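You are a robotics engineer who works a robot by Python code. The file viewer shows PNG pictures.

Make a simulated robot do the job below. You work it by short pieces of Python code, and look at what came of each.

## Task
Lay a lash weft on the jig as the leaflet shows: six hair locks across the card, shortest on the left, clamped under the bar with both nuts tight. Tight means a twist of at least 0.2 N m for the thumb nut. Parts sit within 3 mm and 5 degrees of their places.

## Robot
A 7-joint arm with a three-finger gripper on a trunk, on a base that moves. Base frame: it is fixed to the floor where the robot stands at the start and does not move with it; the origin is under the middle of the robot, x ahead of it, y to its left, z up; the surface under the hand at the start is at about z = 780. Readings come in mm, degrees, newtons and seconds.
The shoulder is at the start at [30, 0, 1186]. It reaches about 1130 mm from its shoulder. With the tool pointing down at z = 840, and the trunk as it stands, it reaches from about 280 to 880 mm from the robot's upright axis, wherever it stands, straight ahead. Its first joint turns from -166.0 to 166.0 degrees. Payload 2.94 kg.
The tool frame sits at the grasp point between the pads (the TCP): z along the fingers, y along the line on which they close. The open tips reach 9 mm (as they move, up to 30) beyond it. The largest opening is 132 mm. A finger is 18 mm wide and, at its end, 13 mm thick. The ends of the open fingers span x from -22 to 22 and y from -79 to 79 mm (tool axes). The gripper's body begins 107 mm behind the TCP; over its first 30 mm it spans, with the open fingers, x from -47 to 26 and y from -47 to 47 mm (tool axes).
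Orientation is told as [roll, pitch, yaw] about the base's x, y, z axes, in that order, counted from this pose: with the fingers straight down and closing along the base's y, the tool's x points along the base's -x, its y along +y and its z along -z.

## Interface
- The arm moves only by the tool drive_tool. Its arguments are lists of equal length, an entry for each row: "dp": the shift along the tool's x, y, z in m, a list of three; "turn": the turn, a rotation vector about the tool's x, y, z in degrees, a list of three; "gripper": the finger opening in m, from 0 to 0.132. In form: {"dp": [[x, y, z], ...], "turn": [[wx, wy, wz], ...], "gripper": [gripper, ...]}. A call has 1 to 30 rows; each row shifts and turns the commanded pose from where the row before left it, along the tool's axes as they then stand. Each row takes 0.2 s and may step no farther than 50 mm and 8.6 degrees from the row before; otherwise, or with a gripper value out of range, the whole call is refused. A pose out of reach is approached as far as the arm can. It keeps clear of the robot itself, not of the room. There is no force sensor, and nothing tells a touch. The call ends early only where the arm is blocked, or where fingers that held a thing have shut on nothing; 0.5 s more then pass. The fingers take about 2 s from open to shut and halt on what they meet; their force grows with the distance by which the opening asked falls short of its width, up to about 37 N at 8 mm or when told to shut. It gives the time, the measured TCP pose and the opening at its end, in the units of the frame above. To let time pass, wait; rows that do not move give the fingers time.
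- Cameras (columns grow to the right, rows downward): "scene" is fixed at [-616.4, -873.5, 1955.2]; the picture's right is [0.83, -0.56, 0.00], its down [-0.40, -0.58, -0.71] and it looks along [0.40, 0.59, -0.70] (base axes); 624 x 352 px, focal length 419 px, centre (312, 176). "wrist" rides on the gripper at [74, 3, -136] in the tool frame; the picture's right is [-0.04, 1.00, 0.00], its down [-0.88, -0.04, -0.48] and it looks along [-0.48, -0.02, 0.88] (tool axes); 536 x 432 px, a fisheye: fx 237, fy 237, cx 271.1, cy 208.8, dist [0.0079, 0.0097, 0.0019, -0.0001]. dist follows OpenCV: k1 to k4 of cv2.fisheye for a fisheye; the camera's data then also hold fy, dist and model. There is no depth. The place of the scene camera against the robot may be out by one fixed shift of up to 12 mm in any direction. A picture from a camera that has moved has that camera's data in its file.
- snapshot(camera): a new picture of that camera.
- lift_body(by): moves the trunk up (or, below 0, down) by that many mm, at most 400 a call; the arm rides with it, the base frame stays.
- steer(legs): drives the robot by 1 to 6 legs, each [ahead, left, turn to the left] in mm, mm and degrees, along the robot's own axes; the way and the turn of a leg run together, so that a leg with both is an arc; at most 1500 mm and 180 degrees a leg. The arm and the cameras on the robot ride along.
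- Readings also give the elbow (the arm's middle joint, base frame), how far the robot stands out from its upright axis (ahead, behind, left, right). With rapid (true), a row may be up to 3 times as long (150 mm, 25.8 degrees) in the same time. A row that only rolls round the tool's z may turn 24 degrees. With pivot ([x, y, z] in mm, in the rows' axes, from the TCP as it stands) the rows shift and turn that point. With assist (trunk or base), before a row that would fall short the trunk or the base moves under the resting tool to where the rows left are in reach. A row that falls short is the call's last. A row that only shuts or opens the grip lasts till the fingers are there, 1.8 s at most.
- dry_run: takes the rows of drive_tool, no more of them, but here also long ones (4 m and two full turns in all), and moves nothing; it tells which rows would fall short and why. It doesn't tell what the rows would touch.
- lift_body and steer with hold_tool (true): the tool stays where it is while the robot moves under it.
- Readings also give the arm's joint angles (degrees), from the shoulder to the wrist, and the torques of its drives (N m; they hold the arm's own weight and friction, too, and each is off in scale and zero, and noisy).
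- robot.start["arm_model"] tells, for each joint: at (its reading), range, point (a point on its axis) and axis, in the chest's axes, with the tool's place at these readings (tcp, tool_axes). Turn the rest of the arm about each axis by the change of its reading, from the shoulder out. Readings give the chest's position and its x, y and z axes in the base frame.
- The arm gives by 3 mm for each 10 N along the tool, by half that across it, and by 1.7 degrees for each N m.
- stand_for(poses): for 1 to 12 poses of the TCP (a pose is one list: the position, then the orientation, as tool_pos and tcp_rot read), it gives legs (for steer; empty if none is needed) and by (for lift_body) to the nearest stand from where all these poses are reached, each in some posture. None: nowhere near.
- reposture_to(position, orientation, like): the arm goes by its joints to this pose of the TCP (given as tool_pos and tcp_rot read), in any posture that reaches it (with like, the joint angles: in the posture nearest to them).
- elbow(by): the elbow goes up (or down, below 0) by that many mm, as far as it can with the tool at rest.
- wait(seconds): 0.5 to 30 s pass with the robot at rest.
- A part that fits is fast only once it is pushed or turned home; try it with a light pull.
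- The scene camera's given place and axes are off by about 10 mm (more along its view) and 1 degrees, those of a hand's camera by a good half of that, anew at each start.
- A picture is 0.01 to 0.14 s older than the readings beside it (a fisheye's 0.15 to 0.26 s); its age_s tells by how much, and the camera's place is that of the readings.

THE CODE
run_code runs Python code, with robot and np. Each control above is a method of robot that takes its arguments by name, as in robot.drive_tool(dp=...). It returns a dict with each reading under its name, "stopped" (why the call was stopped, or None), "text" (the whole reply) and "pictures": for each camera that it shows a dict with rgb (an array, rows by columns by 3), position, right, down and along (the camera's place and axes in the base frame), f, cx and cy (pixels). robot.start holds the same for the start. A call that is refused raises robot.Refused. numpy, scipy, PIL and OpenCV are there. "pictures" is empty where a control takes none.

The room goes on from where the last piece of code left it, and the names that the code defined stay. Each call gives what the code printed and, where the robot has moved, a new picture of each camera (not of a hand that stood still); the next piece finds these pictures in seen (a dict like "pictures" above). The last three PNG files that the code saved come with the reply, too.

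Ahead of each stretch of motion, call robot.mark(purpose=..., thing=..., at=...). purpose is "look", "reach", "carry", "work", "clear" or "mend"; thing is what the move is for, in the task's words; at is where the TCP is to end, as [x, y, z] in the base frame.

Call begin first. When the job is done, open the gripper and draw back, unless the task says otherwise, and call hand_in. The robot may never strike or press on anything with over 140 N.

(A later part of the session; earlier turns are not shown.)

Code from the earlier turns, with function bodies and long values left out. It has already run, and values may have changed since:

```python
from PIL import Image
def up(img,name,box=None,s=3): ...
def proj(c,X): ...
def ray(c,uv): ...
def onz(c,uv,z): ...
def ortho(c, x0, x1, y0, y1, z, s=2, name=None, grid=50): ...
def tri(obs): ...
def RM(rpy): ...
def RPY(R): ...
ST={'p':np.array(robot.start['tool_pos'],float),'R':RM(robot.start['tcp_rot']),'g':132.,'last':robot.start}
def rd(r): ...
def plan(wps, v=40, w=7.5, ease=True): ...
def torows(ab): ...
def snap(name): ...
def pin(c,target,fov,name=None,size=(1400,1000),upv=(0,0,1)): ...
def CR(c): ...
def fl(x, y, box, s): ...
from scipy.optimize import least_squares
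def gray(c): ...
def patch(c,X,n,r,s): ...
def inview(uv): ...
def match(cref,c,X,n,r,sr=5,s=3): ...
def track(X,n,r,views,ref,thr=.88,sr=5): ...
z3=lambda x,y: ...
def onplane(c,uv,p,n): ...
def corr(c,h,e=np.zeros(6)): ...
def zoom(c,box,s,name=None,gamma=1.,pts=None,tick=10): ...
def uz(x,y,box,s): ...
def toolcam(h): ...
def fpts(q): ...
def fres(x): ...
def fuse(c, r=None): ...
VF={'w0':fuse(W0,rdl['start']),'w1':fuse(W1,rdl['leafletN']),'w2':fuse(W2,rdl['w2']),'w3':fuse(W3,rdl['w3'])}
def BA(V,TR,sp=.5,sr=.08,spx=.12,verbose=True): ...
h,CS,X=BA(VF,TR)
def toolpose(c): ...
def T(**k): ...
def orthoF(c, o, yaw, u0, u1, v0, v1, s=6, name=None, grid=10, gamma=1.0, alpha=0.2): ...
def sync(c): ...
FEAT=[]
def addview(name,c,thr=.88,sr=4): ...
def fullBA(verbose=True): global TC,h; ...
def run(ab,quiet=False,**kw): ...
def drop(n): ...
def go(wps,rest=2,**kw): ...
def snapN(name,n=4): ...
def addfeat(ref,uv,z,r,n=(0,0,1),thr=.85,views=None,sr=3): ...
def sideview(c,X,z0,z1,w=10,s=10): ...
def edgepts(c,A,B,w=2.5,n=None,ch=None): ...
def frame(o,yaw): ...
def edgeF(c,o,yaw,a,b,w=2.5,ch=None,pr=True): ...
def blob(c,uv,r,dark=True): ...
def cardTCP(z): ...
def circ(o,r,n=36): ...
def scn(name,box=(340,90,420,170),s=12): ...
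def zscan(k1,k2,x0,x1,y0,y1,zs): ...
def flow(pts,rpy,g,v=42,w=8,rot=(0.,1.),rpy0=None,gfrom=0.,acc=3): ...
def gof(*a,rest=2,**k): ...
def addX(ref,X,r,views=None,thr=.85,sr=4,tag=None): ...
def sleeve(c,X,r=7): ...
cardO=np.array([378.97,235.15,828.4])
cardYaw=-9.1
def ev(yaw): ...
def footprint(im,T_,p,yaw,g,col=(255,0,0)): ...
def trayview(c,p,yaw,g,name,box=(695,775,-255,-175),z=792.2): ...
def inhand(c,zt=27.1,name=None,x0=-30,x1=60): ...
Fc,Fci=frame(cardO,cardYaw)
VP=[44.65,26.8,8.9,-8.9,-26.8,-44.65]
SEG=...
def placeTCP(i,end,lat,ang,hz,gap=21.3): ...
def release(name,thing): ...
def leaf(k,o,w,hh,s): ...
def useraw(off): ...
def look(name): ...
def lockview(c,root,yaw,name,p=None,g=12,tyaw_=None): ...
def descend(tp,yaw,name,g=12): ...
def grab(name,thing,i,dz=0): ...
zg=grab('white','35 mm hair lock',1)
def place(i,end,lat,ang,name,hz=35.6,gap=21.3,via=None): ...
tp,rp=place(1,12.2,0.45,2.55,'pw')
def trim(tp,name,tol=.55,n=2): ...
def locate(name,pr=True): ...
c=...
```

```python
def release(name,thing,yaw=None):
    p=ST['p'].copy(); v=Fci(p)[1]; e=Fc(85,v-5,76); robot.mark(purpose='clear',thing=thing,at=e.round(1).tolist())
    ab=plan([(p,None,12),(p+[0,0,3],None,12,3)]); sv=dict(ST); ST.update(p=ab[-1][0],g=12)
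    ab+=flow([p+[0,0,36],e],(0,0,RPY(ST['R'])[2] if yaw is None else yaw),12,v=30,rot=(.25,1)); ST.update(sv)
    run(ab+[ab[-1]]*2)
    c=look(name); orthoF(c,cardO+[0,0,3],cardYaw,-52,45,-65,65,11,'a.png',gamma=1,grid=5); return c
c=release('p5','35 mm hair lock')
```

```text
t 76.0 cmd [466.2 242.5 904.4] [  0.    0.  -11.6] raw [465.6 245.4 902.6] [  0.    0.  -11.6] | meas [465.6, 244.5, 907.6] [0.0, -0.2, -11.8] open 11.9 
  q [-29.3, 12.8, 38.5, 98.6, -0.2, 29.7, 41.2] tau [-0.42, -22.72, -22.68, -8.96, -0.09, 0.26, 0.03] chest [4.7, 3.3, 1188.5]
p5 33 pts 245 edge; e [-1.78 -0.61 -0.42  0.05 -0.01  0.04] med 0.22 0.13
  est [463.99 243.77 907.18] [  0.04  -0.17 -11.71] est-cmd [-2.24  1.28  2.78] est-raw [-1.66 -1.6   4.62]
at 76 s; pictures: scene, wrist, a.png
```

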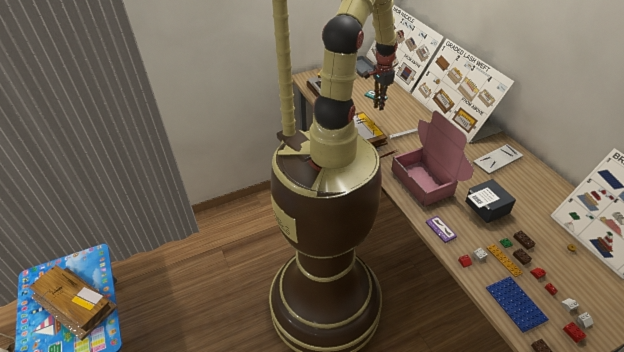

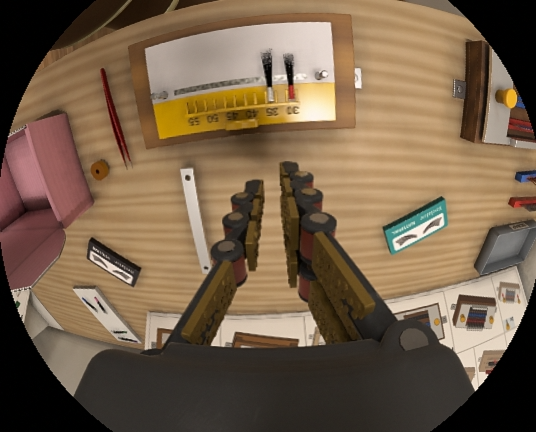

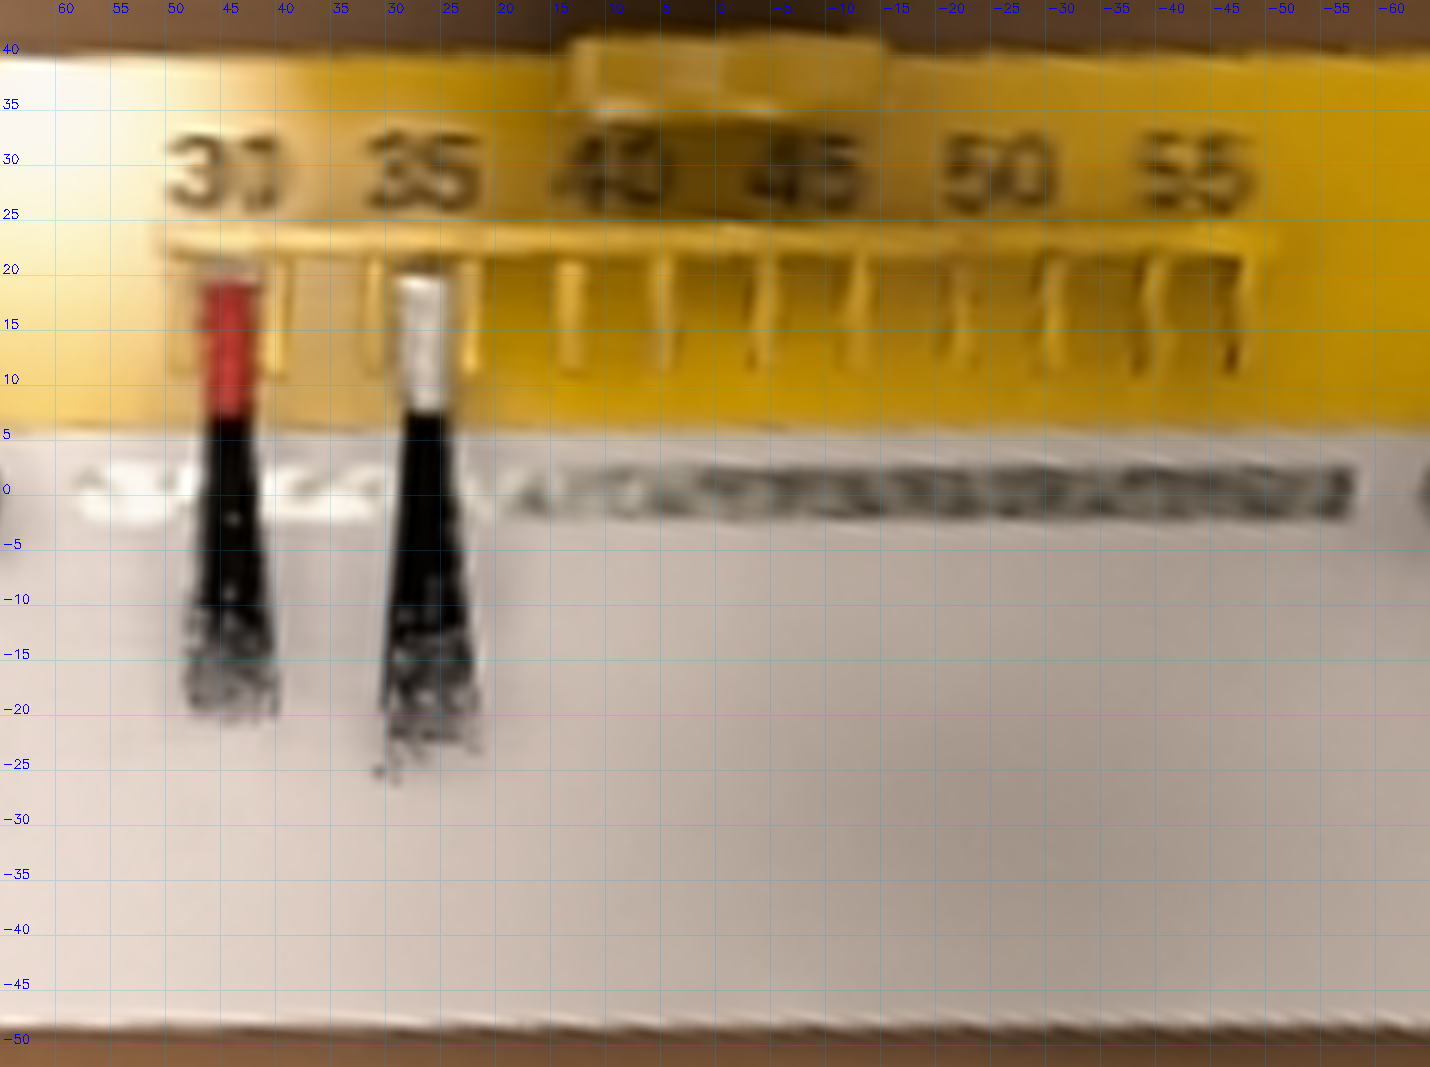

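```python
OT=(-1.8,-.7,4.5); useraw(OT)
root=np.array([652.9,-230.6,0]); yw=-165.1
robot.mark(purpose='reach',thing='40 mm hair lock',at=[653,-230.6,820.5])
gof([(580,170,930),(625,-70,920),(650,-222,885),(root[0],root[1],834)],(0,0,yw),14,rot=(0,.95),rest=3)
c=look('l11'); lockview(c,root,yw,'a.png',ST['p'],14);
```

```text
t 82.0 cmd [ 652.9 -230.6  834. ] [   0.     0.  -165.1] raw [ 654.7 -229.9  829.5] [   0.     0.  -165.1] | meas [654.5, -231.6, 832.6] [0.1, 0.5, -164.9] open 14.8 
  q [20.5, 39.1, 30.9, 71.0, 0.3, 38.2, 144.3] tau [-0.65, -32.78, -25.85, -10.93, -0.12, 0.2, 0.05] chest [6.4, -1.1, 1188.9]
l11 13 pts 186 edge; e [-1.58 -0.86 -0.64 -0.05  0.09 -0.16] med 0.26 0.09
  est [ 652.23 -231.97  832.6 ] [   0.11    0.41 -165.1 ] est-cmd [-0.67 -1.37 -1.4 ] est-raw [-2.47 -2.07  3.1 ]
at 82 s; pictures: scene, wrist, a.png
```

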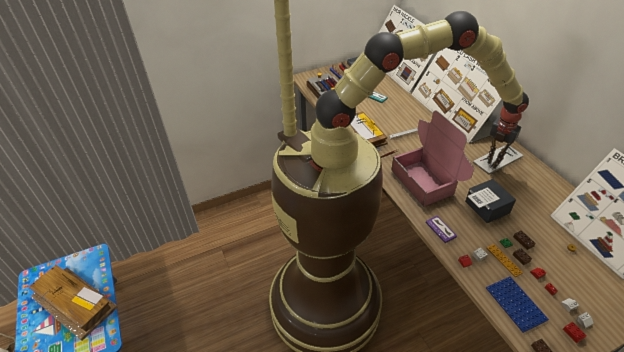

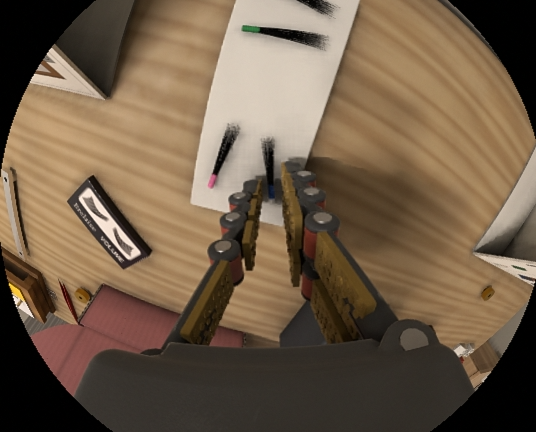

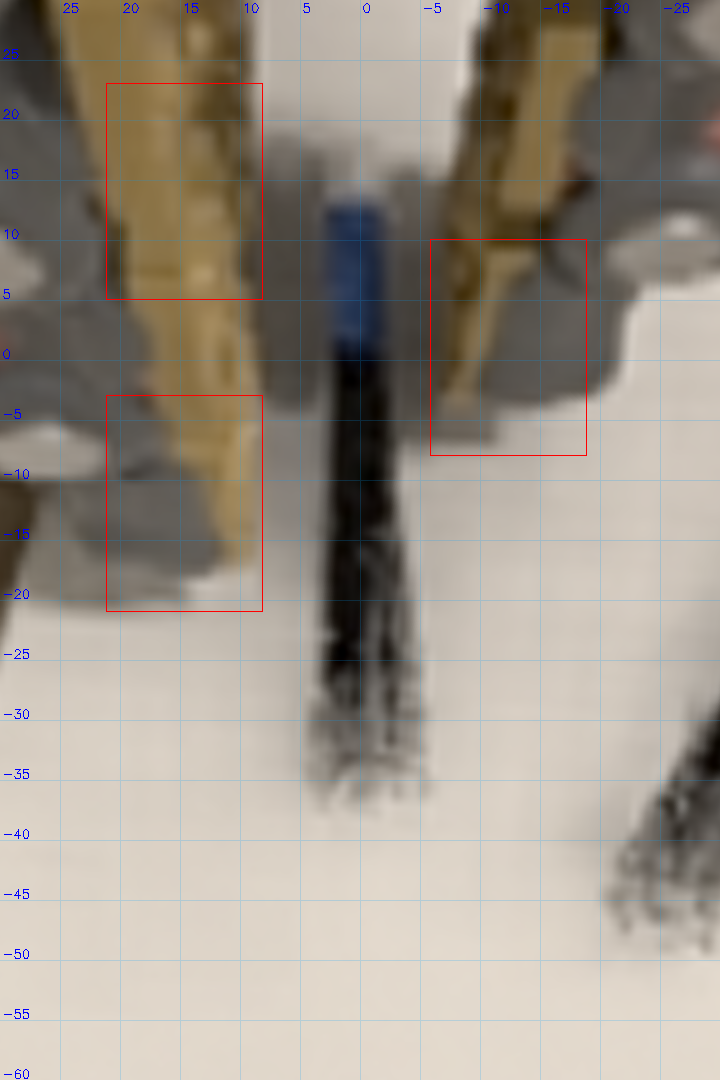

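```python
def pick(al,la,yaw,name,thing,i,z=820.8,g=14):
    global zg
    F_,Fi_=frame(root,yw); tp=F_(al,la,z)
    c=descend(tp,yaw,name+'d',g); lockview(c,root,yw,'a.png',ST['p'],g,yaw); e=Fi_(ST['p'])-Fi_(tp); print('err',e)
    if abs(e[2])<1.8 and abs(e[0])<2.5 and abs(e[1])<2.5:
        zg=grab(name,thing,i,-e[2] if e[2]>.5 else 0)
pick(-.3,.3,yw,'blue','40 mm hair lock',2)
```

```text
t 83.5 cmd [ 653.3 -230.8  820.8] [   0.     0.  -165.1] raw [ 655.7 -228.7  817.7] [   0.     0.  -165.1] | meas [654.5, -229.3, 820.1] [0.1, 0.5, -164.9] open 14.8 
  q [20.4, 40.2, 31.2, 70.4, 0.3, 37.5, 144.3] tau [-0.36, -33.0, -25.49, -10.7, -0.09, 0.1, -0.03] chest [6.4, -1.1, 1188.9]
blued 10 pts 192 edge; e [-0.87 -0.28  0.58 -0.03  0.   -0.16] med 0.17 0.09
  est [ 653.26 -229.88  820.91] [   0.12    0.37 -165.1 ] est-cmd [-0.    0.93  0.11] est-raw [-2.47 -1.14  3.21]
err [-0.23506617 -0.89902464  0.11269215]
t 84.9 cmd [ 653.3 -229.9  820.9] [   0.     0.  -165.1] raw [ 655.7 -228.7  817.7] [   0.     0.  -165.1] | meas [654.7, -229.9, 820.1] [0.1, 0.4, -165.0] open 7.1 
  q [20.3, 40.3, 31.1, 70.3, 0.3, 37.6, 144.4] tau [-0.39, -33.73, -25.72, -10.31, 0.0, 0.11, -0.03] chest [6.5, -1.1, 1188.9]
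blueg 10 pts 198 edge; e [-0.58  0.25 -0.04 -0.02 -0.   -0.1 ] med 0.15 0.1
  est [ 653.92 -229.44  820.64] [   0.07    0.33 -165.09] est-cmd [ 0.65  0.45 -0.27] est-raw [-1.82 -0.7   2.94]
t 86.3 cmd [ 651.3 -228.9  844.9] [   0.     0.  -165.1] raw [ 653.1 -228.2  842. ] [   0.     0.  -165.1] | meas [652.7, -228.8, 844.7] [0.1, 0.4, -164.9] open 7.1 
  q [20.4, 37.7, 30.9, 71.9, 0.3, 38.9, 144.3] tau [-0.1, -32.27, -25.68, -11.08, 0.02, 0.19, -0.06] chest [6.2, -1.0, 1188.9]
blueh 14 pts 187 edge; e [-0.91  0.08 -1.81 -0.05  0.03 -0.2 ] med 0.4 0.09
  est [ 651.22 -228.74  842.87] [   0.11    0.33 -165.1 ] est-cmd [-0.04  0.15 -2.04] est-raw [-1.86 -0.55  0.9 ]
zg 820.6378674070643
at 86 s; pictures: scene, wrist, a.png, b.png
```

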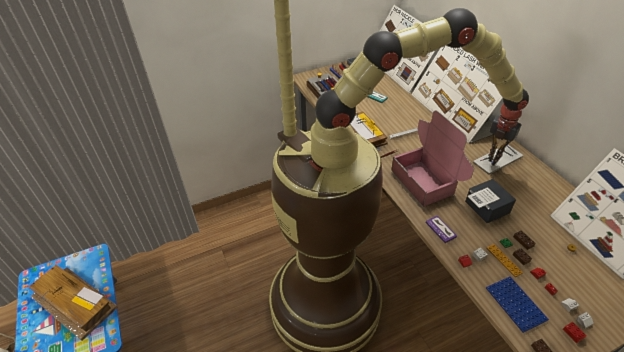

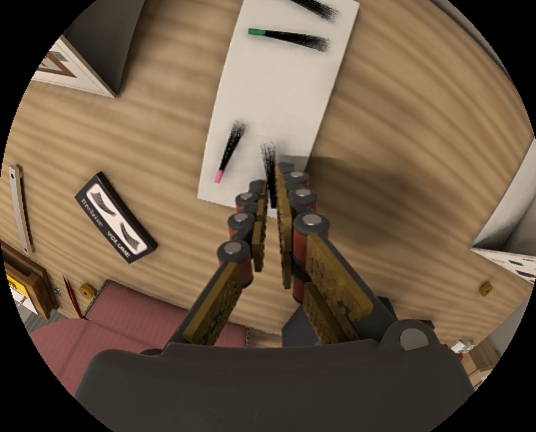

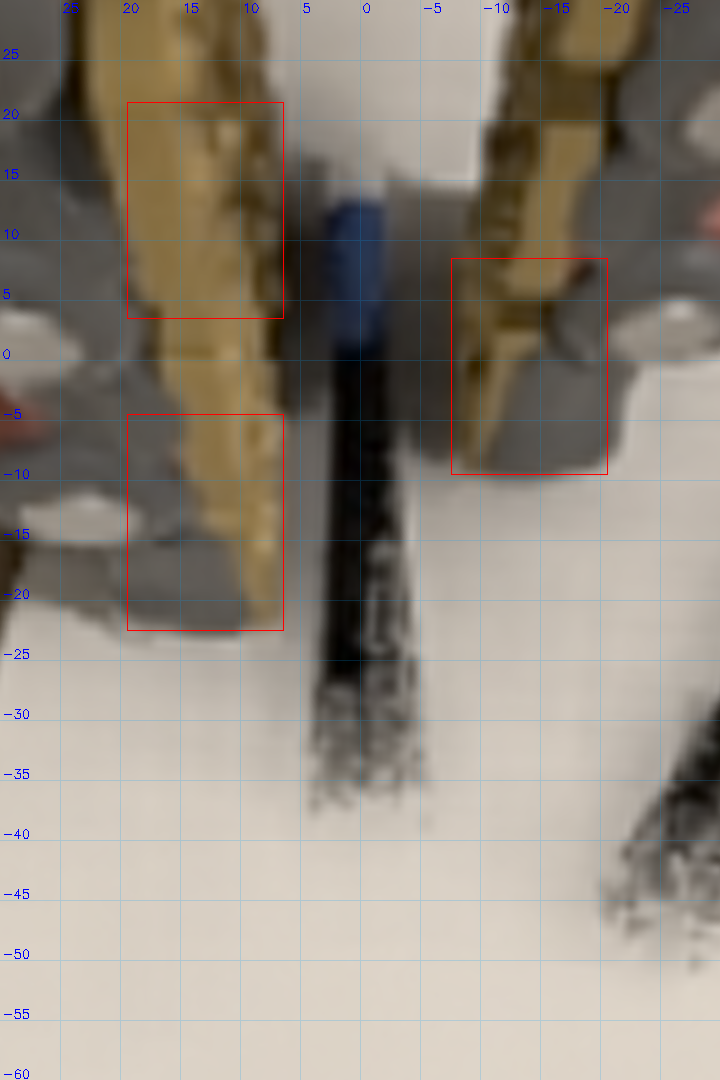

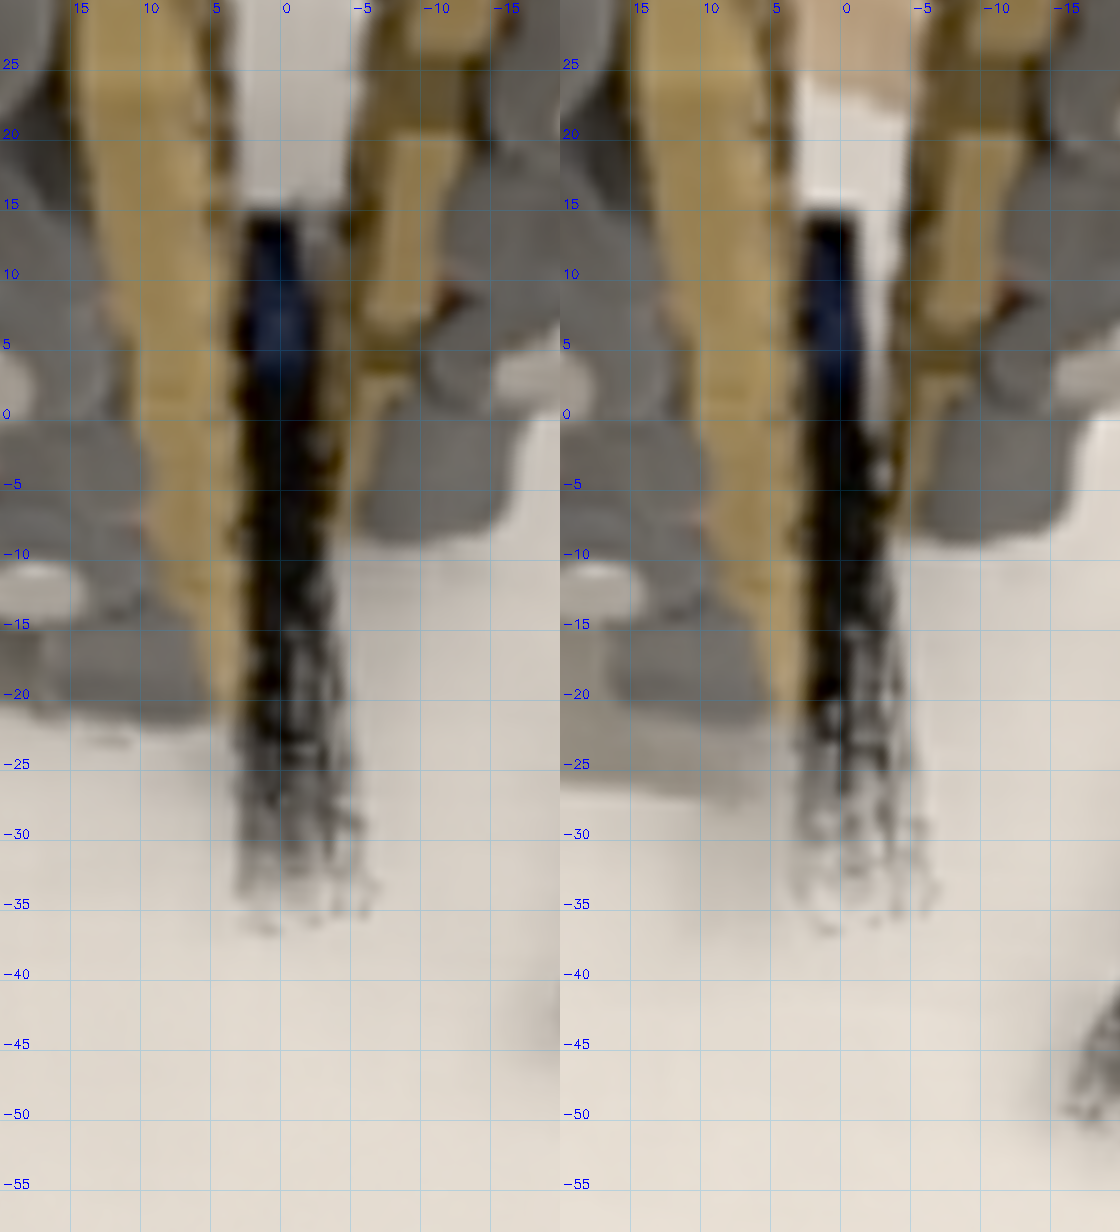

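```python
VP=[44.4,26.7,8.9,-8.8,-26.5,-44.2]
def carry(i,end,lat,ang,name,via,hz=35.6,gap=21.1,rpy0=None):
    global tp,rp
    tp,rp=placeTCP(i,end,lat,ang,hz,gap); useraw((0,-2.2,1.7))
    gof(via+[(622,-70,930),(565,160,935),tp+[12,0,62],tp+[0,0,30],tp+[0,0,13]],rp,0,rot=(.04,.9),rest=3,rpy0=rpy0,acc=3.5,v=46,w=8.5)
    c=look(name+'a'); print(Fci(ST['p'])-Fci(tp))
    Image.fromarray(inhand(c,zg-792.1,x0=-30,x1=58)).save('b.png')
def lower(i,name,thing,yaw=None):
    go([(tp+[0,0,7],rp,0,3),(tp+[0,0,2],rp,0,2.5)]); look(name+'b'); print(Fci(ST['p'])-Fci(tp))
    for j in range(3):
        t=ST['p']+(tp-ST['p'])*[.75,.75,1]
        go([(t,rp,0,1.2)]); look(name+'c%d'%j); e=Fci(ST['p'])-Fci(tp); print(e)
        if -1<e[0]<.5 and abs(e[1])<.7 and -.7<e[2]<1: return release(name+'r',thing,yaw)
carry(2,12.5,.75,3.0,'pb',[(648,-222,890)])
```

```text
t 92.6 cmd [388.8 242.2 877. ] [  0.    0.  -12.1] raw [388.8 244.4 875.3] [  0.    0.  -12.1] | meas [388.7, 242.5, 877.9] [0.1, 0.0, -12.1] open 7.1 
  q [-34.0, 8.4, 43.7, 105.9, 0.2, 21.6, 46.0] tau [-0.39, -20.71, -20.7, -7.18, -0.08, 0.11, 0.03] chest [3.2, 3.3, 1188.5]
pba 10 pts 222 edge; e [ 0.96  1.78  0.48  0.04 -0.07  0.04] med 0.33 0.13
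  est [389.63 244.   877.94] [  0.11  -0.05 -12.12] est-cmd [0.86 1.82 0.94] est-raw [ 0.86 -0.38  2.64]
[ 0.56091411  1.92923956 13.93665015]
at 93 s; pictures: scene, wrist, b.png
```

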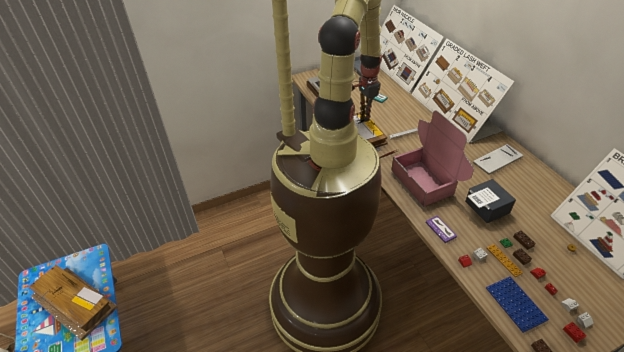

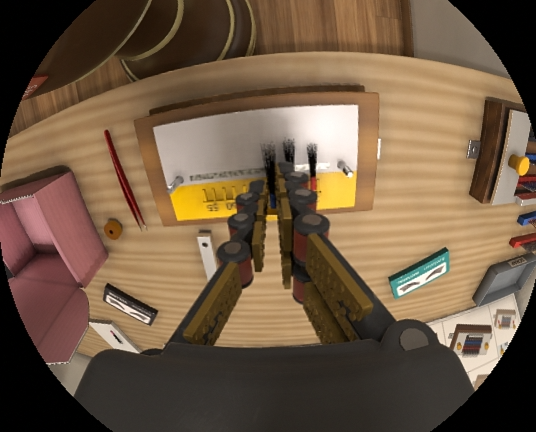

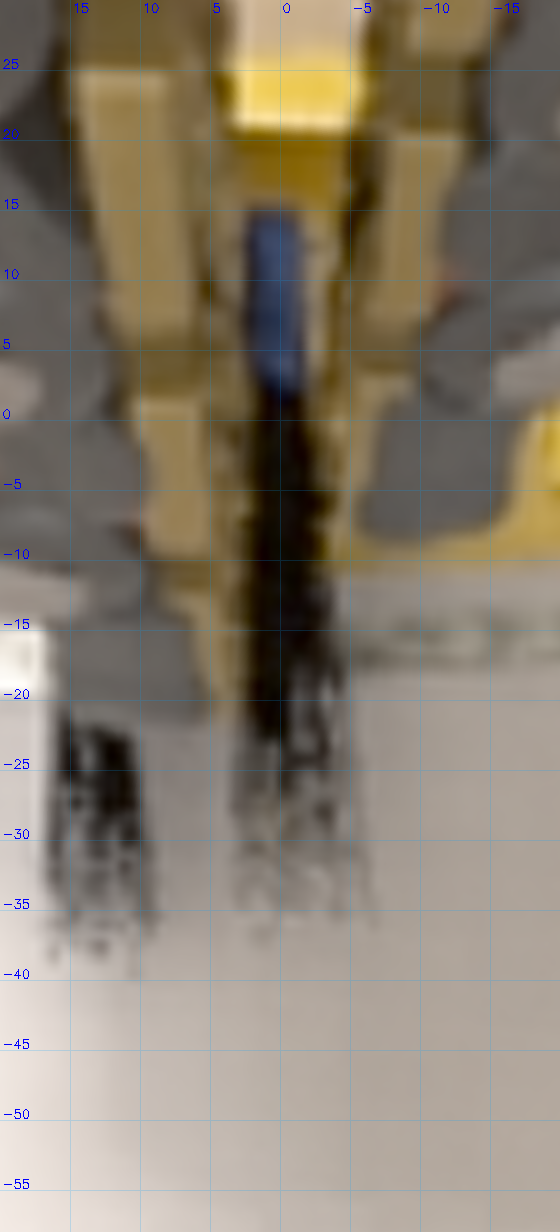

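```python
tp,rp=placeTCP(2,12.6,.5,2.6,35.6,21.1)
c=lower(2,'pb','40 mm hair lock',-30)
```

```text
t 94.1 cmd [388.7 242.4 866. ] [  0.    0.  -11.7] raw [387.9 242.8 863.4] [  0.    0.  -11.7] | meas [387.8, 240.9, 865.3] [-0.1, 0.1, -11.7] open 7.1 
  q [-33.9, 9.5, 44.5, 105.4, 0.0, 20.4, 45.5] tau [-0.51, -20.87, -20.79, -6.22, -0.07, 0.12, 0.02] chest [3.3, 3.3, 1188.5]
pbb 14 pts 236 edge; e [ 1.45 -0.82 -0.19  0.05 -0.06  0.08] med 0.38 0.12
  est [389.18 240.42 865.57] [ -0.05   0.04 -11.63] est-cmd [ 0.46 -1.98 -0.43] est-raw [ 1.32 -2.37  2.21]
[ 0.7660301  -1.88424813  1.5697663 ]
t 95.0 cmd [388.8 241.9 864. ] [  0.    0.  -11.7] raw [387.5 244.3 861.8] [  0.    0.  -11.7] | meas [387.2, 243.1, 864.5] [0.0, 0.1, -11.7] open 7.1 
  q [-34.2, 9.8, 44.5, 105.2, 0.0, 20.3, 45.8] tau [-0.42, -20.95, -20.43, -6.33, 0.03, 0.11, -0.04] chest [3.3, 3.3, 1188.5]
pbc0 13 pts 234 edge; e [ 1.26 -0.94 -1.11  0.01 -0.08  0.1 ] med 0.41 0.14
  est [388.14 242.97 863.87] [  0.01  -0.01 -11.59] est-cmd [-0.69  1.06 -0.13] est-raw [ 0.62 -1.3   2.07]
[-0.66123232  0.46783244 -0.13366891]
t 97.6 cmd [463.6 225.8 904.4] [  0.   0. -30.] raw [462.9 227.1 902.3] [  0.   0. -30.] | meas [462.3, 226.0, 904.2] [0.3, 0.0, -29.8] open 11.8 
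  q [-27.5, 11.4, 39.8, 99.8, 0.3, 28.6, 57.1] tau [-1.01, -22.94, -21.96, -8.37, -0.09, 0.1, 0.04] chest [4.3, 2.8, 1188.6]
pbr 44 pts 242 edge; e [-0.19 -0.32  0.62 -0.03  0.    0.01] med 0.12 0.14
  est [462.27 225.83 905.04] [  0.27  -0.02 -29.87] est-cmd [-1.29  0.01  0.64] est-raw [-0.67 -1.3   2.72]
at 98 s; pictures: scene, wrist, a.png
```

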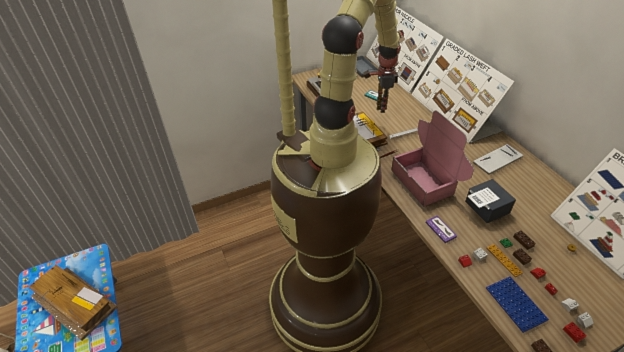

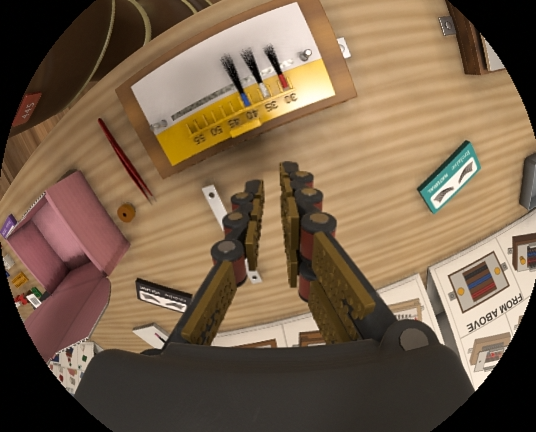

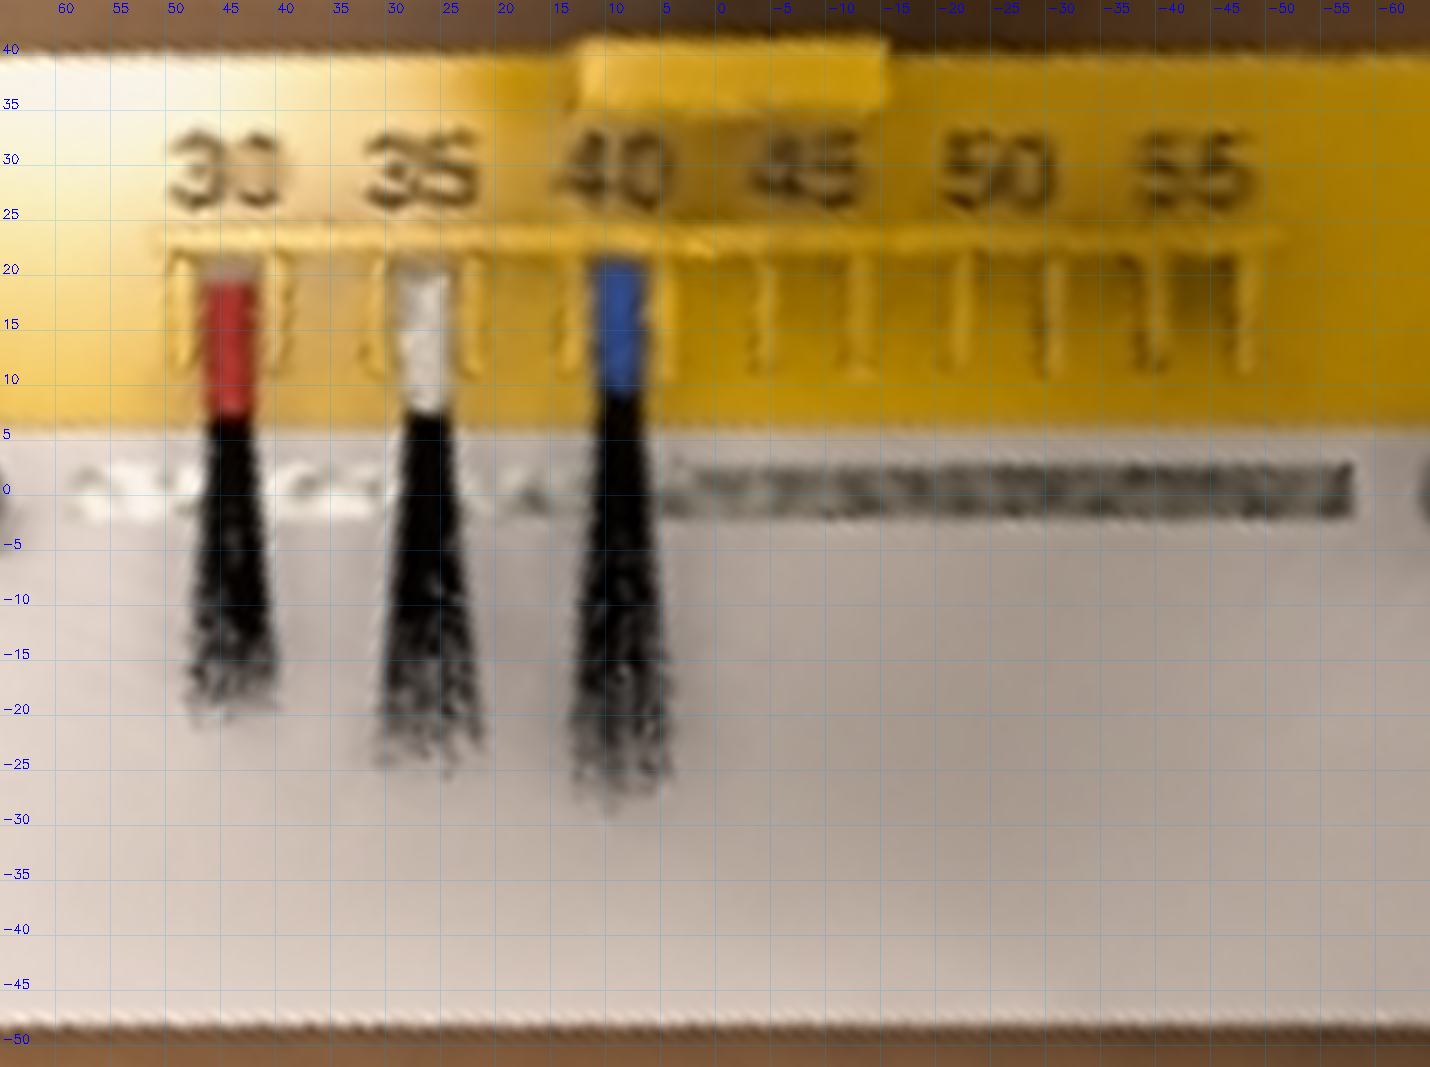

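```python
OT=(-2,-1.1,3.6); useraw(OT)
root=np.array([652.4,-185.6,0]); yw=-191.9
ab=flow([(580,160,930),(630,-50,920),(650,-178,885),(root[0],root[1],834)],(0,0,-186.5),16,rot=(0,.97),w=8.5)
print(len(ab),robot.dry_run(**torows(ab))['text'])
robot.mark(purpose='reach',thing='45 mm hair lock',at=[652.4,-185.6,820.8])
run(ab+[ab[-1]]*3)
c=look('l12'); lockview(c,root,yw,'a.png',ST['p'],16,-186.5);
```

```text
22 every row is in reach
t 103.3 cmd [ 652.4 -185.6  834. ] [  0.    0.  173.5] raw [ 654.4 -184.5  830.4] [  0.    0.  173.5] | meas [653.4, -187.7, 835.2] [-0.1, 0.3, 173.4] open 16.0 
  q [16.9, 36.9, 32.4, 73.0, 0.3, 37.2, 169.5] tau [-0.85, -33.01, -24.87, -10.02, -0.11, 0.12, 0.0] chest [6.8, -0.2, 1188.1]
l12 10 pts 178 edge; e [ 1.01 -1.19 -1.08 -0.01  0.04 -0.12] med 0.27 0.1
  est [ 654.01 -188.05  834.57] [ -0.05   0.27 173.25] est-cmd [ 1.61 -2.45  0.57] est-raw [-0.39 -3.55  4.17]
at 103 s; pictures: scene, wrist, a.png
```

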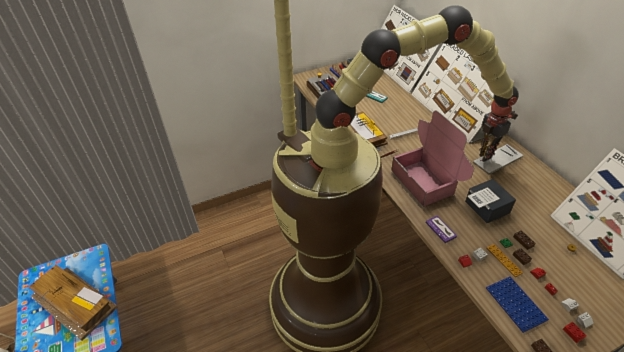

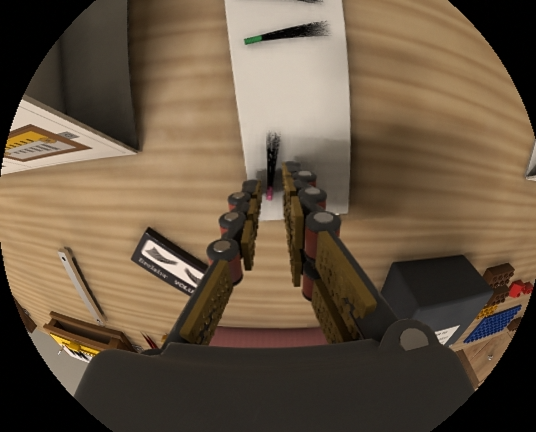

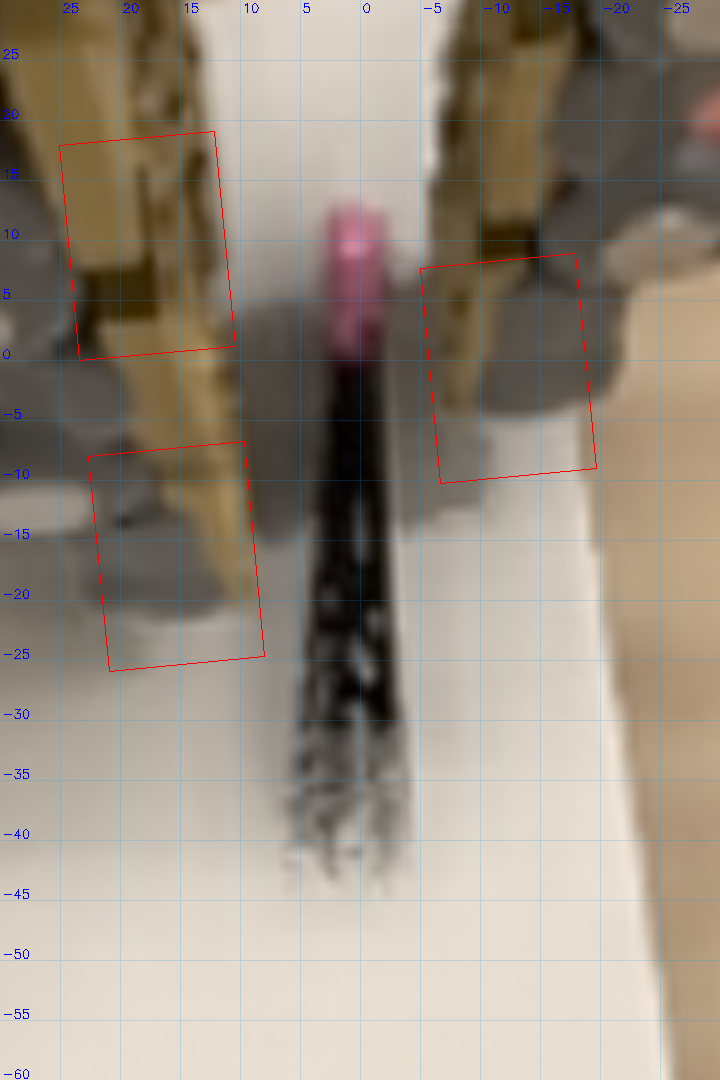

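```python
pick(-1.8,1.2,-186.5,'pink','45 mm hair lock',3,g=16)
```

```text
t 104.8 cmd [ 653.9 -187.1  820.8] [  0.    0.  173.5] raw [ 654.3 -183.6  816.6] [  0.    0.  173.5] | meas [651.5, -185.3, 819.8] [0.0, 0.3, 173.4] open 16.0 
  q [16.7, 38.1, 32.8, 72.5, 0.2, 36.1, 169.7] tau [-1.0, -31.35, -24.46, -9.77, -0.09, 0.29, 0.02] chest [6.6, -0.2, 1188.1]
pinkd 10 pts 180 edge; e [ 1.01 -0.29  0.46  0.02 -0.03 -0.19] med 0.28 0.12
  est [ 652.44 -185.32  820.44] [ -0.03   0.28 173.25] est-cmd [-1.47  1.82 -0.36] est-raw [-1.87 -1.72  3.81]
err [ 1.81883552 -1.47885462 -0.36018833]
t 106.2 cmd [ 652.4 -185.3  820.4] [  0.    0.  173.5] raw [ 654.3 -183.6  816.6] [  0.    0.  173.5] | meas [652.5, -184.8, 819.0] [0.0, 0.2, 173.4] open 6.1 
  q [16.7, 38.1, 32.8, 72.6, 0.2, 36.0, 169.7] tau [-0.47, -33.04, -25.37, -10.15, -0.11, 0.15, 0.03] chest [6.8, -0.2, 1188.1]
pinkg 14 pts 186 edge; e [-0.27 -0.45  0.31 -0.03  0.1  -0.08] med 0.46 0.1
  est [ 651.46 -185.12  819.57] [ -0.02   0.09 173.33] est-cmd [-0.98  0.2  -0.87] est-raw [-2.85 -1.52  2.94]
t 107.8 cmd [ 650.4 -184.3  844.4] [  0.    0.  173.5] raw [ 653.3 -182.8  841.5] [  0.    0.  173.5] | meas [651.3, -185.2, 843.7] [0.0, 0.2, 173.4] open 6.1 
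  q [16.7, 35.8, 32.3, 73.8, 0.2, 37.7, 169.7] tau [-0.59, -32.92, -25.47, -10.05, -0.02, 0.15, 0.03] chest [6.9, -0.2, 1188.0]
pinkh 21 pts 182 edge; e [-0.27 -0.57 -0.26  0.05  0.08 -0.05] med 0.33 0.13
  est [ 650.93 -185.56  844.29] [ -0.03   0.1  173.36] est-cmd [ 0.49 -1.24 -0.15] est-raw [-2.36 -2.76  2.79]
zg 819.5732995309108
at 108 s; pictures: scene, wrist, a.png, b.png
```

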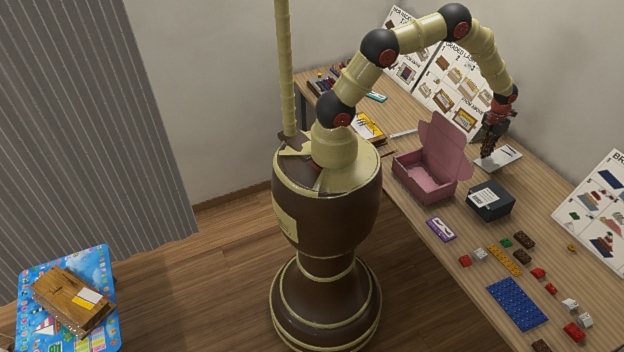

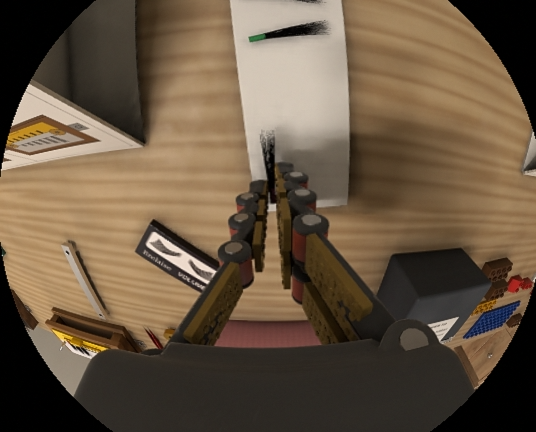

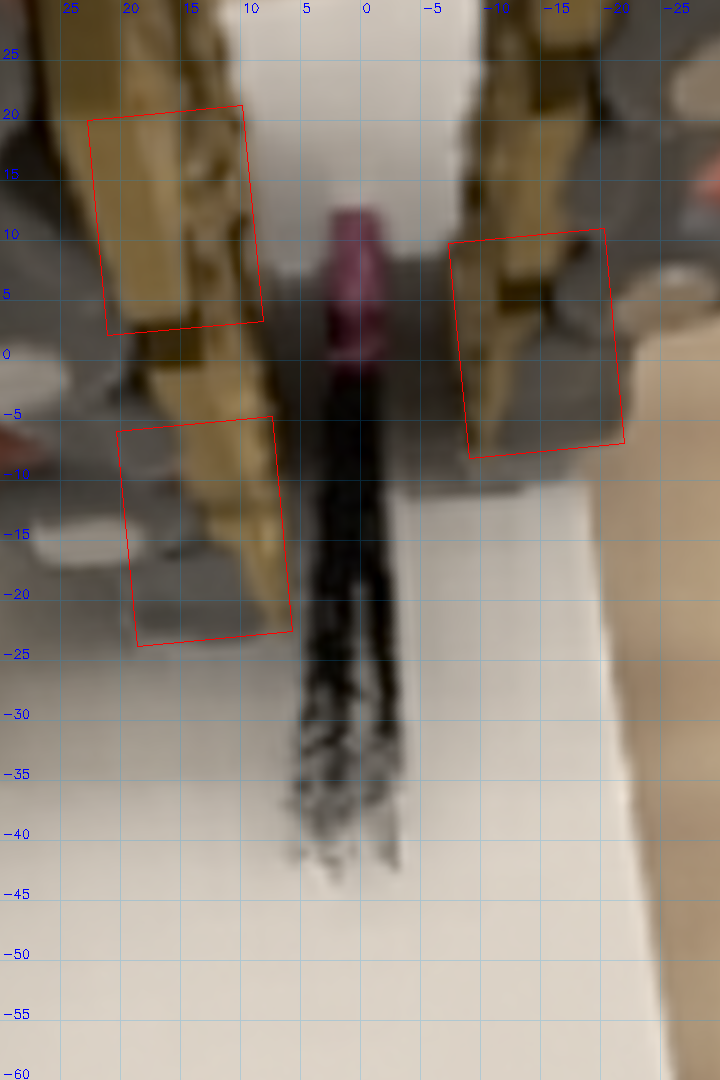

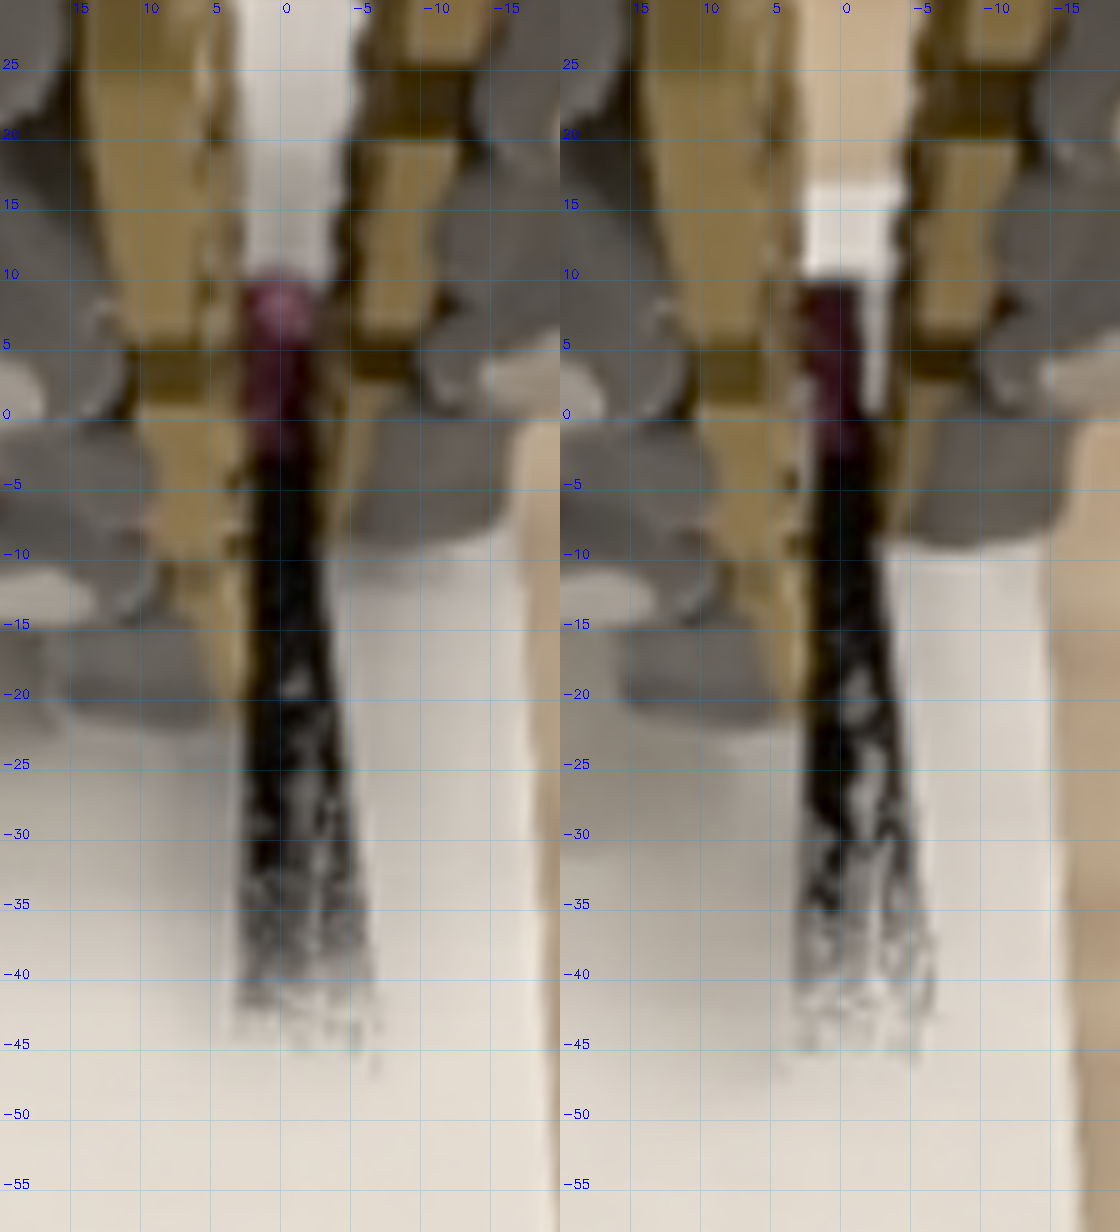

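```python
carry(3,8.2,.35,2.65,'pp',[(648,-178,890)],gap=19.2,rpy0=-186)
```

```text
t 114.5 cmd [388.4 224.5 877. ] [  0.    0.  -11.8] raw [388.4 226.7 875.3] [  0.    0.  -11.7] | meas [389.0, 224.0, 876.9] [0.0, -0.1, -12.0] open 6.1 
  q [-32.0, 7.2, 44.6, 106.9, -0.2, 20.9, 44.2] tau [-0.45, -19.94, -20.58, -6.5, -0.1, 0.15, 0.04] chest [4.1, 3.5, 1189.9]
ppa 16 pts 230 edge; e [ 0.33  1.85  0.41  0.05 -0.08  0.04] med 0.31 0.12
  est [389.65 225.72 876.82] [  0.01  -0.18 -11.98] est-cmd [ 1.26  1.24 -0.18] est-raw [ 1.26 -0.96  1.52]
[ 1.05317276  1.42179688 12.82473914]
at 115 s; pictures: scene, wrist, b.png
```

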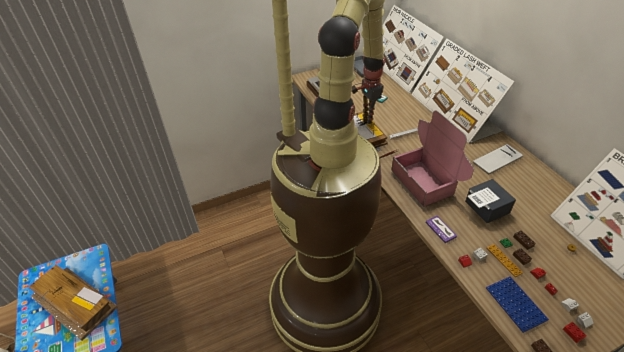

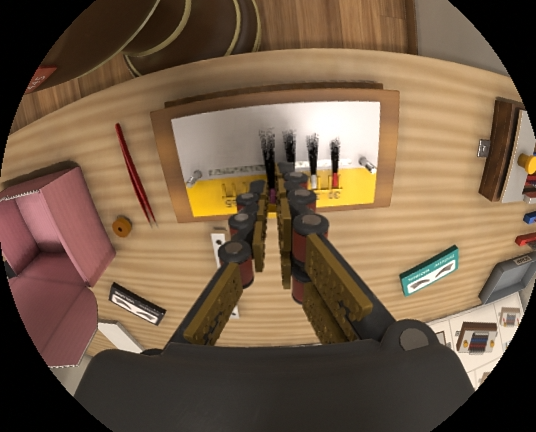

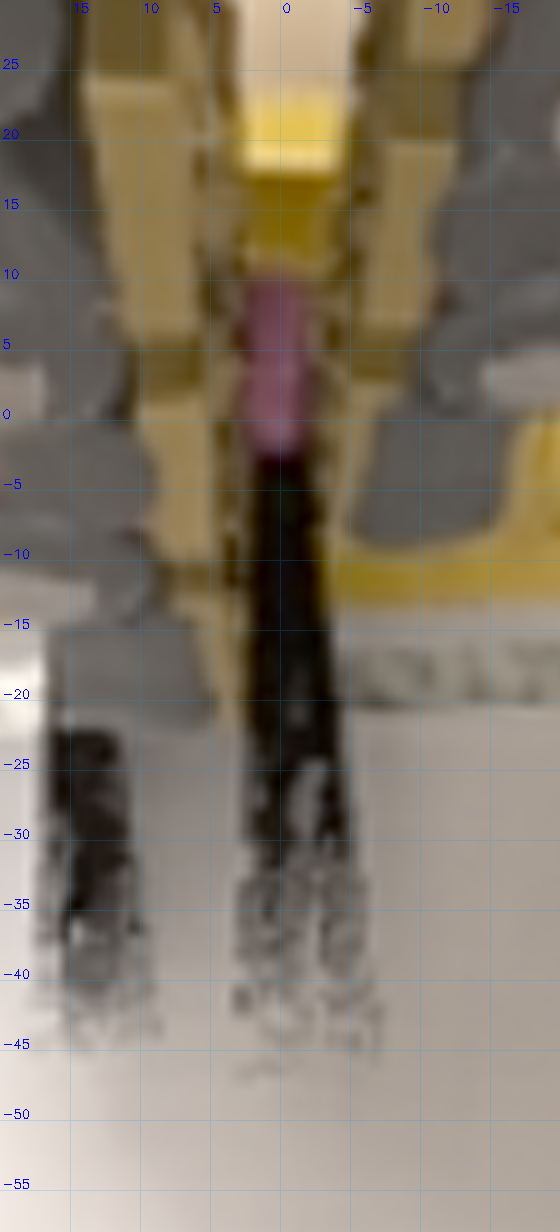

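```python
OJ=(.9,-2,1.8); useraw(OJ)
c=lower(3,'pp','45 mm hair lock',0)
```

```text
t 116.0 cmd [388.4 224.5 866. ] [  0.    0.  -11.8] raw [387.5 226.5 864.2] [  0.    0.  -11.7] | meas [387.3, 225.7, 866.2] [0.0, -0.2, -12.0] open 6.1 
  q [-32.2, 8.2, 45.3, 106.4, -0.4, 19.7, 44.5] tau [-0.84, -20.47, -20.34, -6.25, -0.06, 0.12, 0.03] chest [4.2, 3.5, 1189.9]
ppb 10 pts 239 edge; e [ 1.36 -0.89 -0.56  0.01 -0.07  0.04] med 0.49 0.13
  est [389.3  224.63 866.27] [  0.    -0.2  -11.98] est-cmd [0.91 0.16 0.27] est-raw [ 1.81 -1.84  2.07]
[0.87837054 0.298523   2.26735532]
t 116.9 cmd [388.6 224.5 864. ] [  0.    0.  -11.7] raw [386.8 226.4 861.9] [  0.    0.  -11.7] | meas [386.7, 225.5, 865.1] [-0.1, -0.2, -12.0] open 6.1 
  q [-32.3, 8.3, 45.5, 106.4, -0.4, 19.5, 44.6] tau [-0.54, -20.34, -20.54, -6.31, -0.02, 0.2, 0.01] chest [4.1, 3.5, 1189.9]
ppc0 13 pts 239 edge; e [ 0.78 -0.95 -0.01  0.07 -0.04  0.04] med 0.4 0.14
  est [387.58 224.39 864.48] [ -0.    -0.22 -11.99] est-cmd [-1.04 -0.13  0.48] est-raw [ 0.78 -1.97  2.55]
[-0.78489616 -0.21526582  0.48278273]
t 119.7 cmd [460.6 207.6 904.4] [0. 0. 0.] raw [459.9 209.6 901.8] [ 0.  0. -0.] | meas [458.6, 208.1, 902.4] [-0.2, 0.0, -0.3] open 12.0 
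  q [-25.8, 10.4, 40.6, 100.8, -0.4, 28.0, 26.5] tau [-0.93, -22.28, -21.78, -8.11, -0.09, 0.13, 0.01] chest [5.0, 3.3, 1189.1]
ppr 27 pts 250 edge; e [ 0.16 -0.34  0.14  0.01 -0.   -0.04] med 0.12 0.14
  est [459.18 207.63 902.64] [-0.24  0.   -0.34] est-cmd [-1.46  0.   -1.76] est-raw [-0.68 -1.97  0.79]
at 120 s; pictures: scene, wrist, a.png
```

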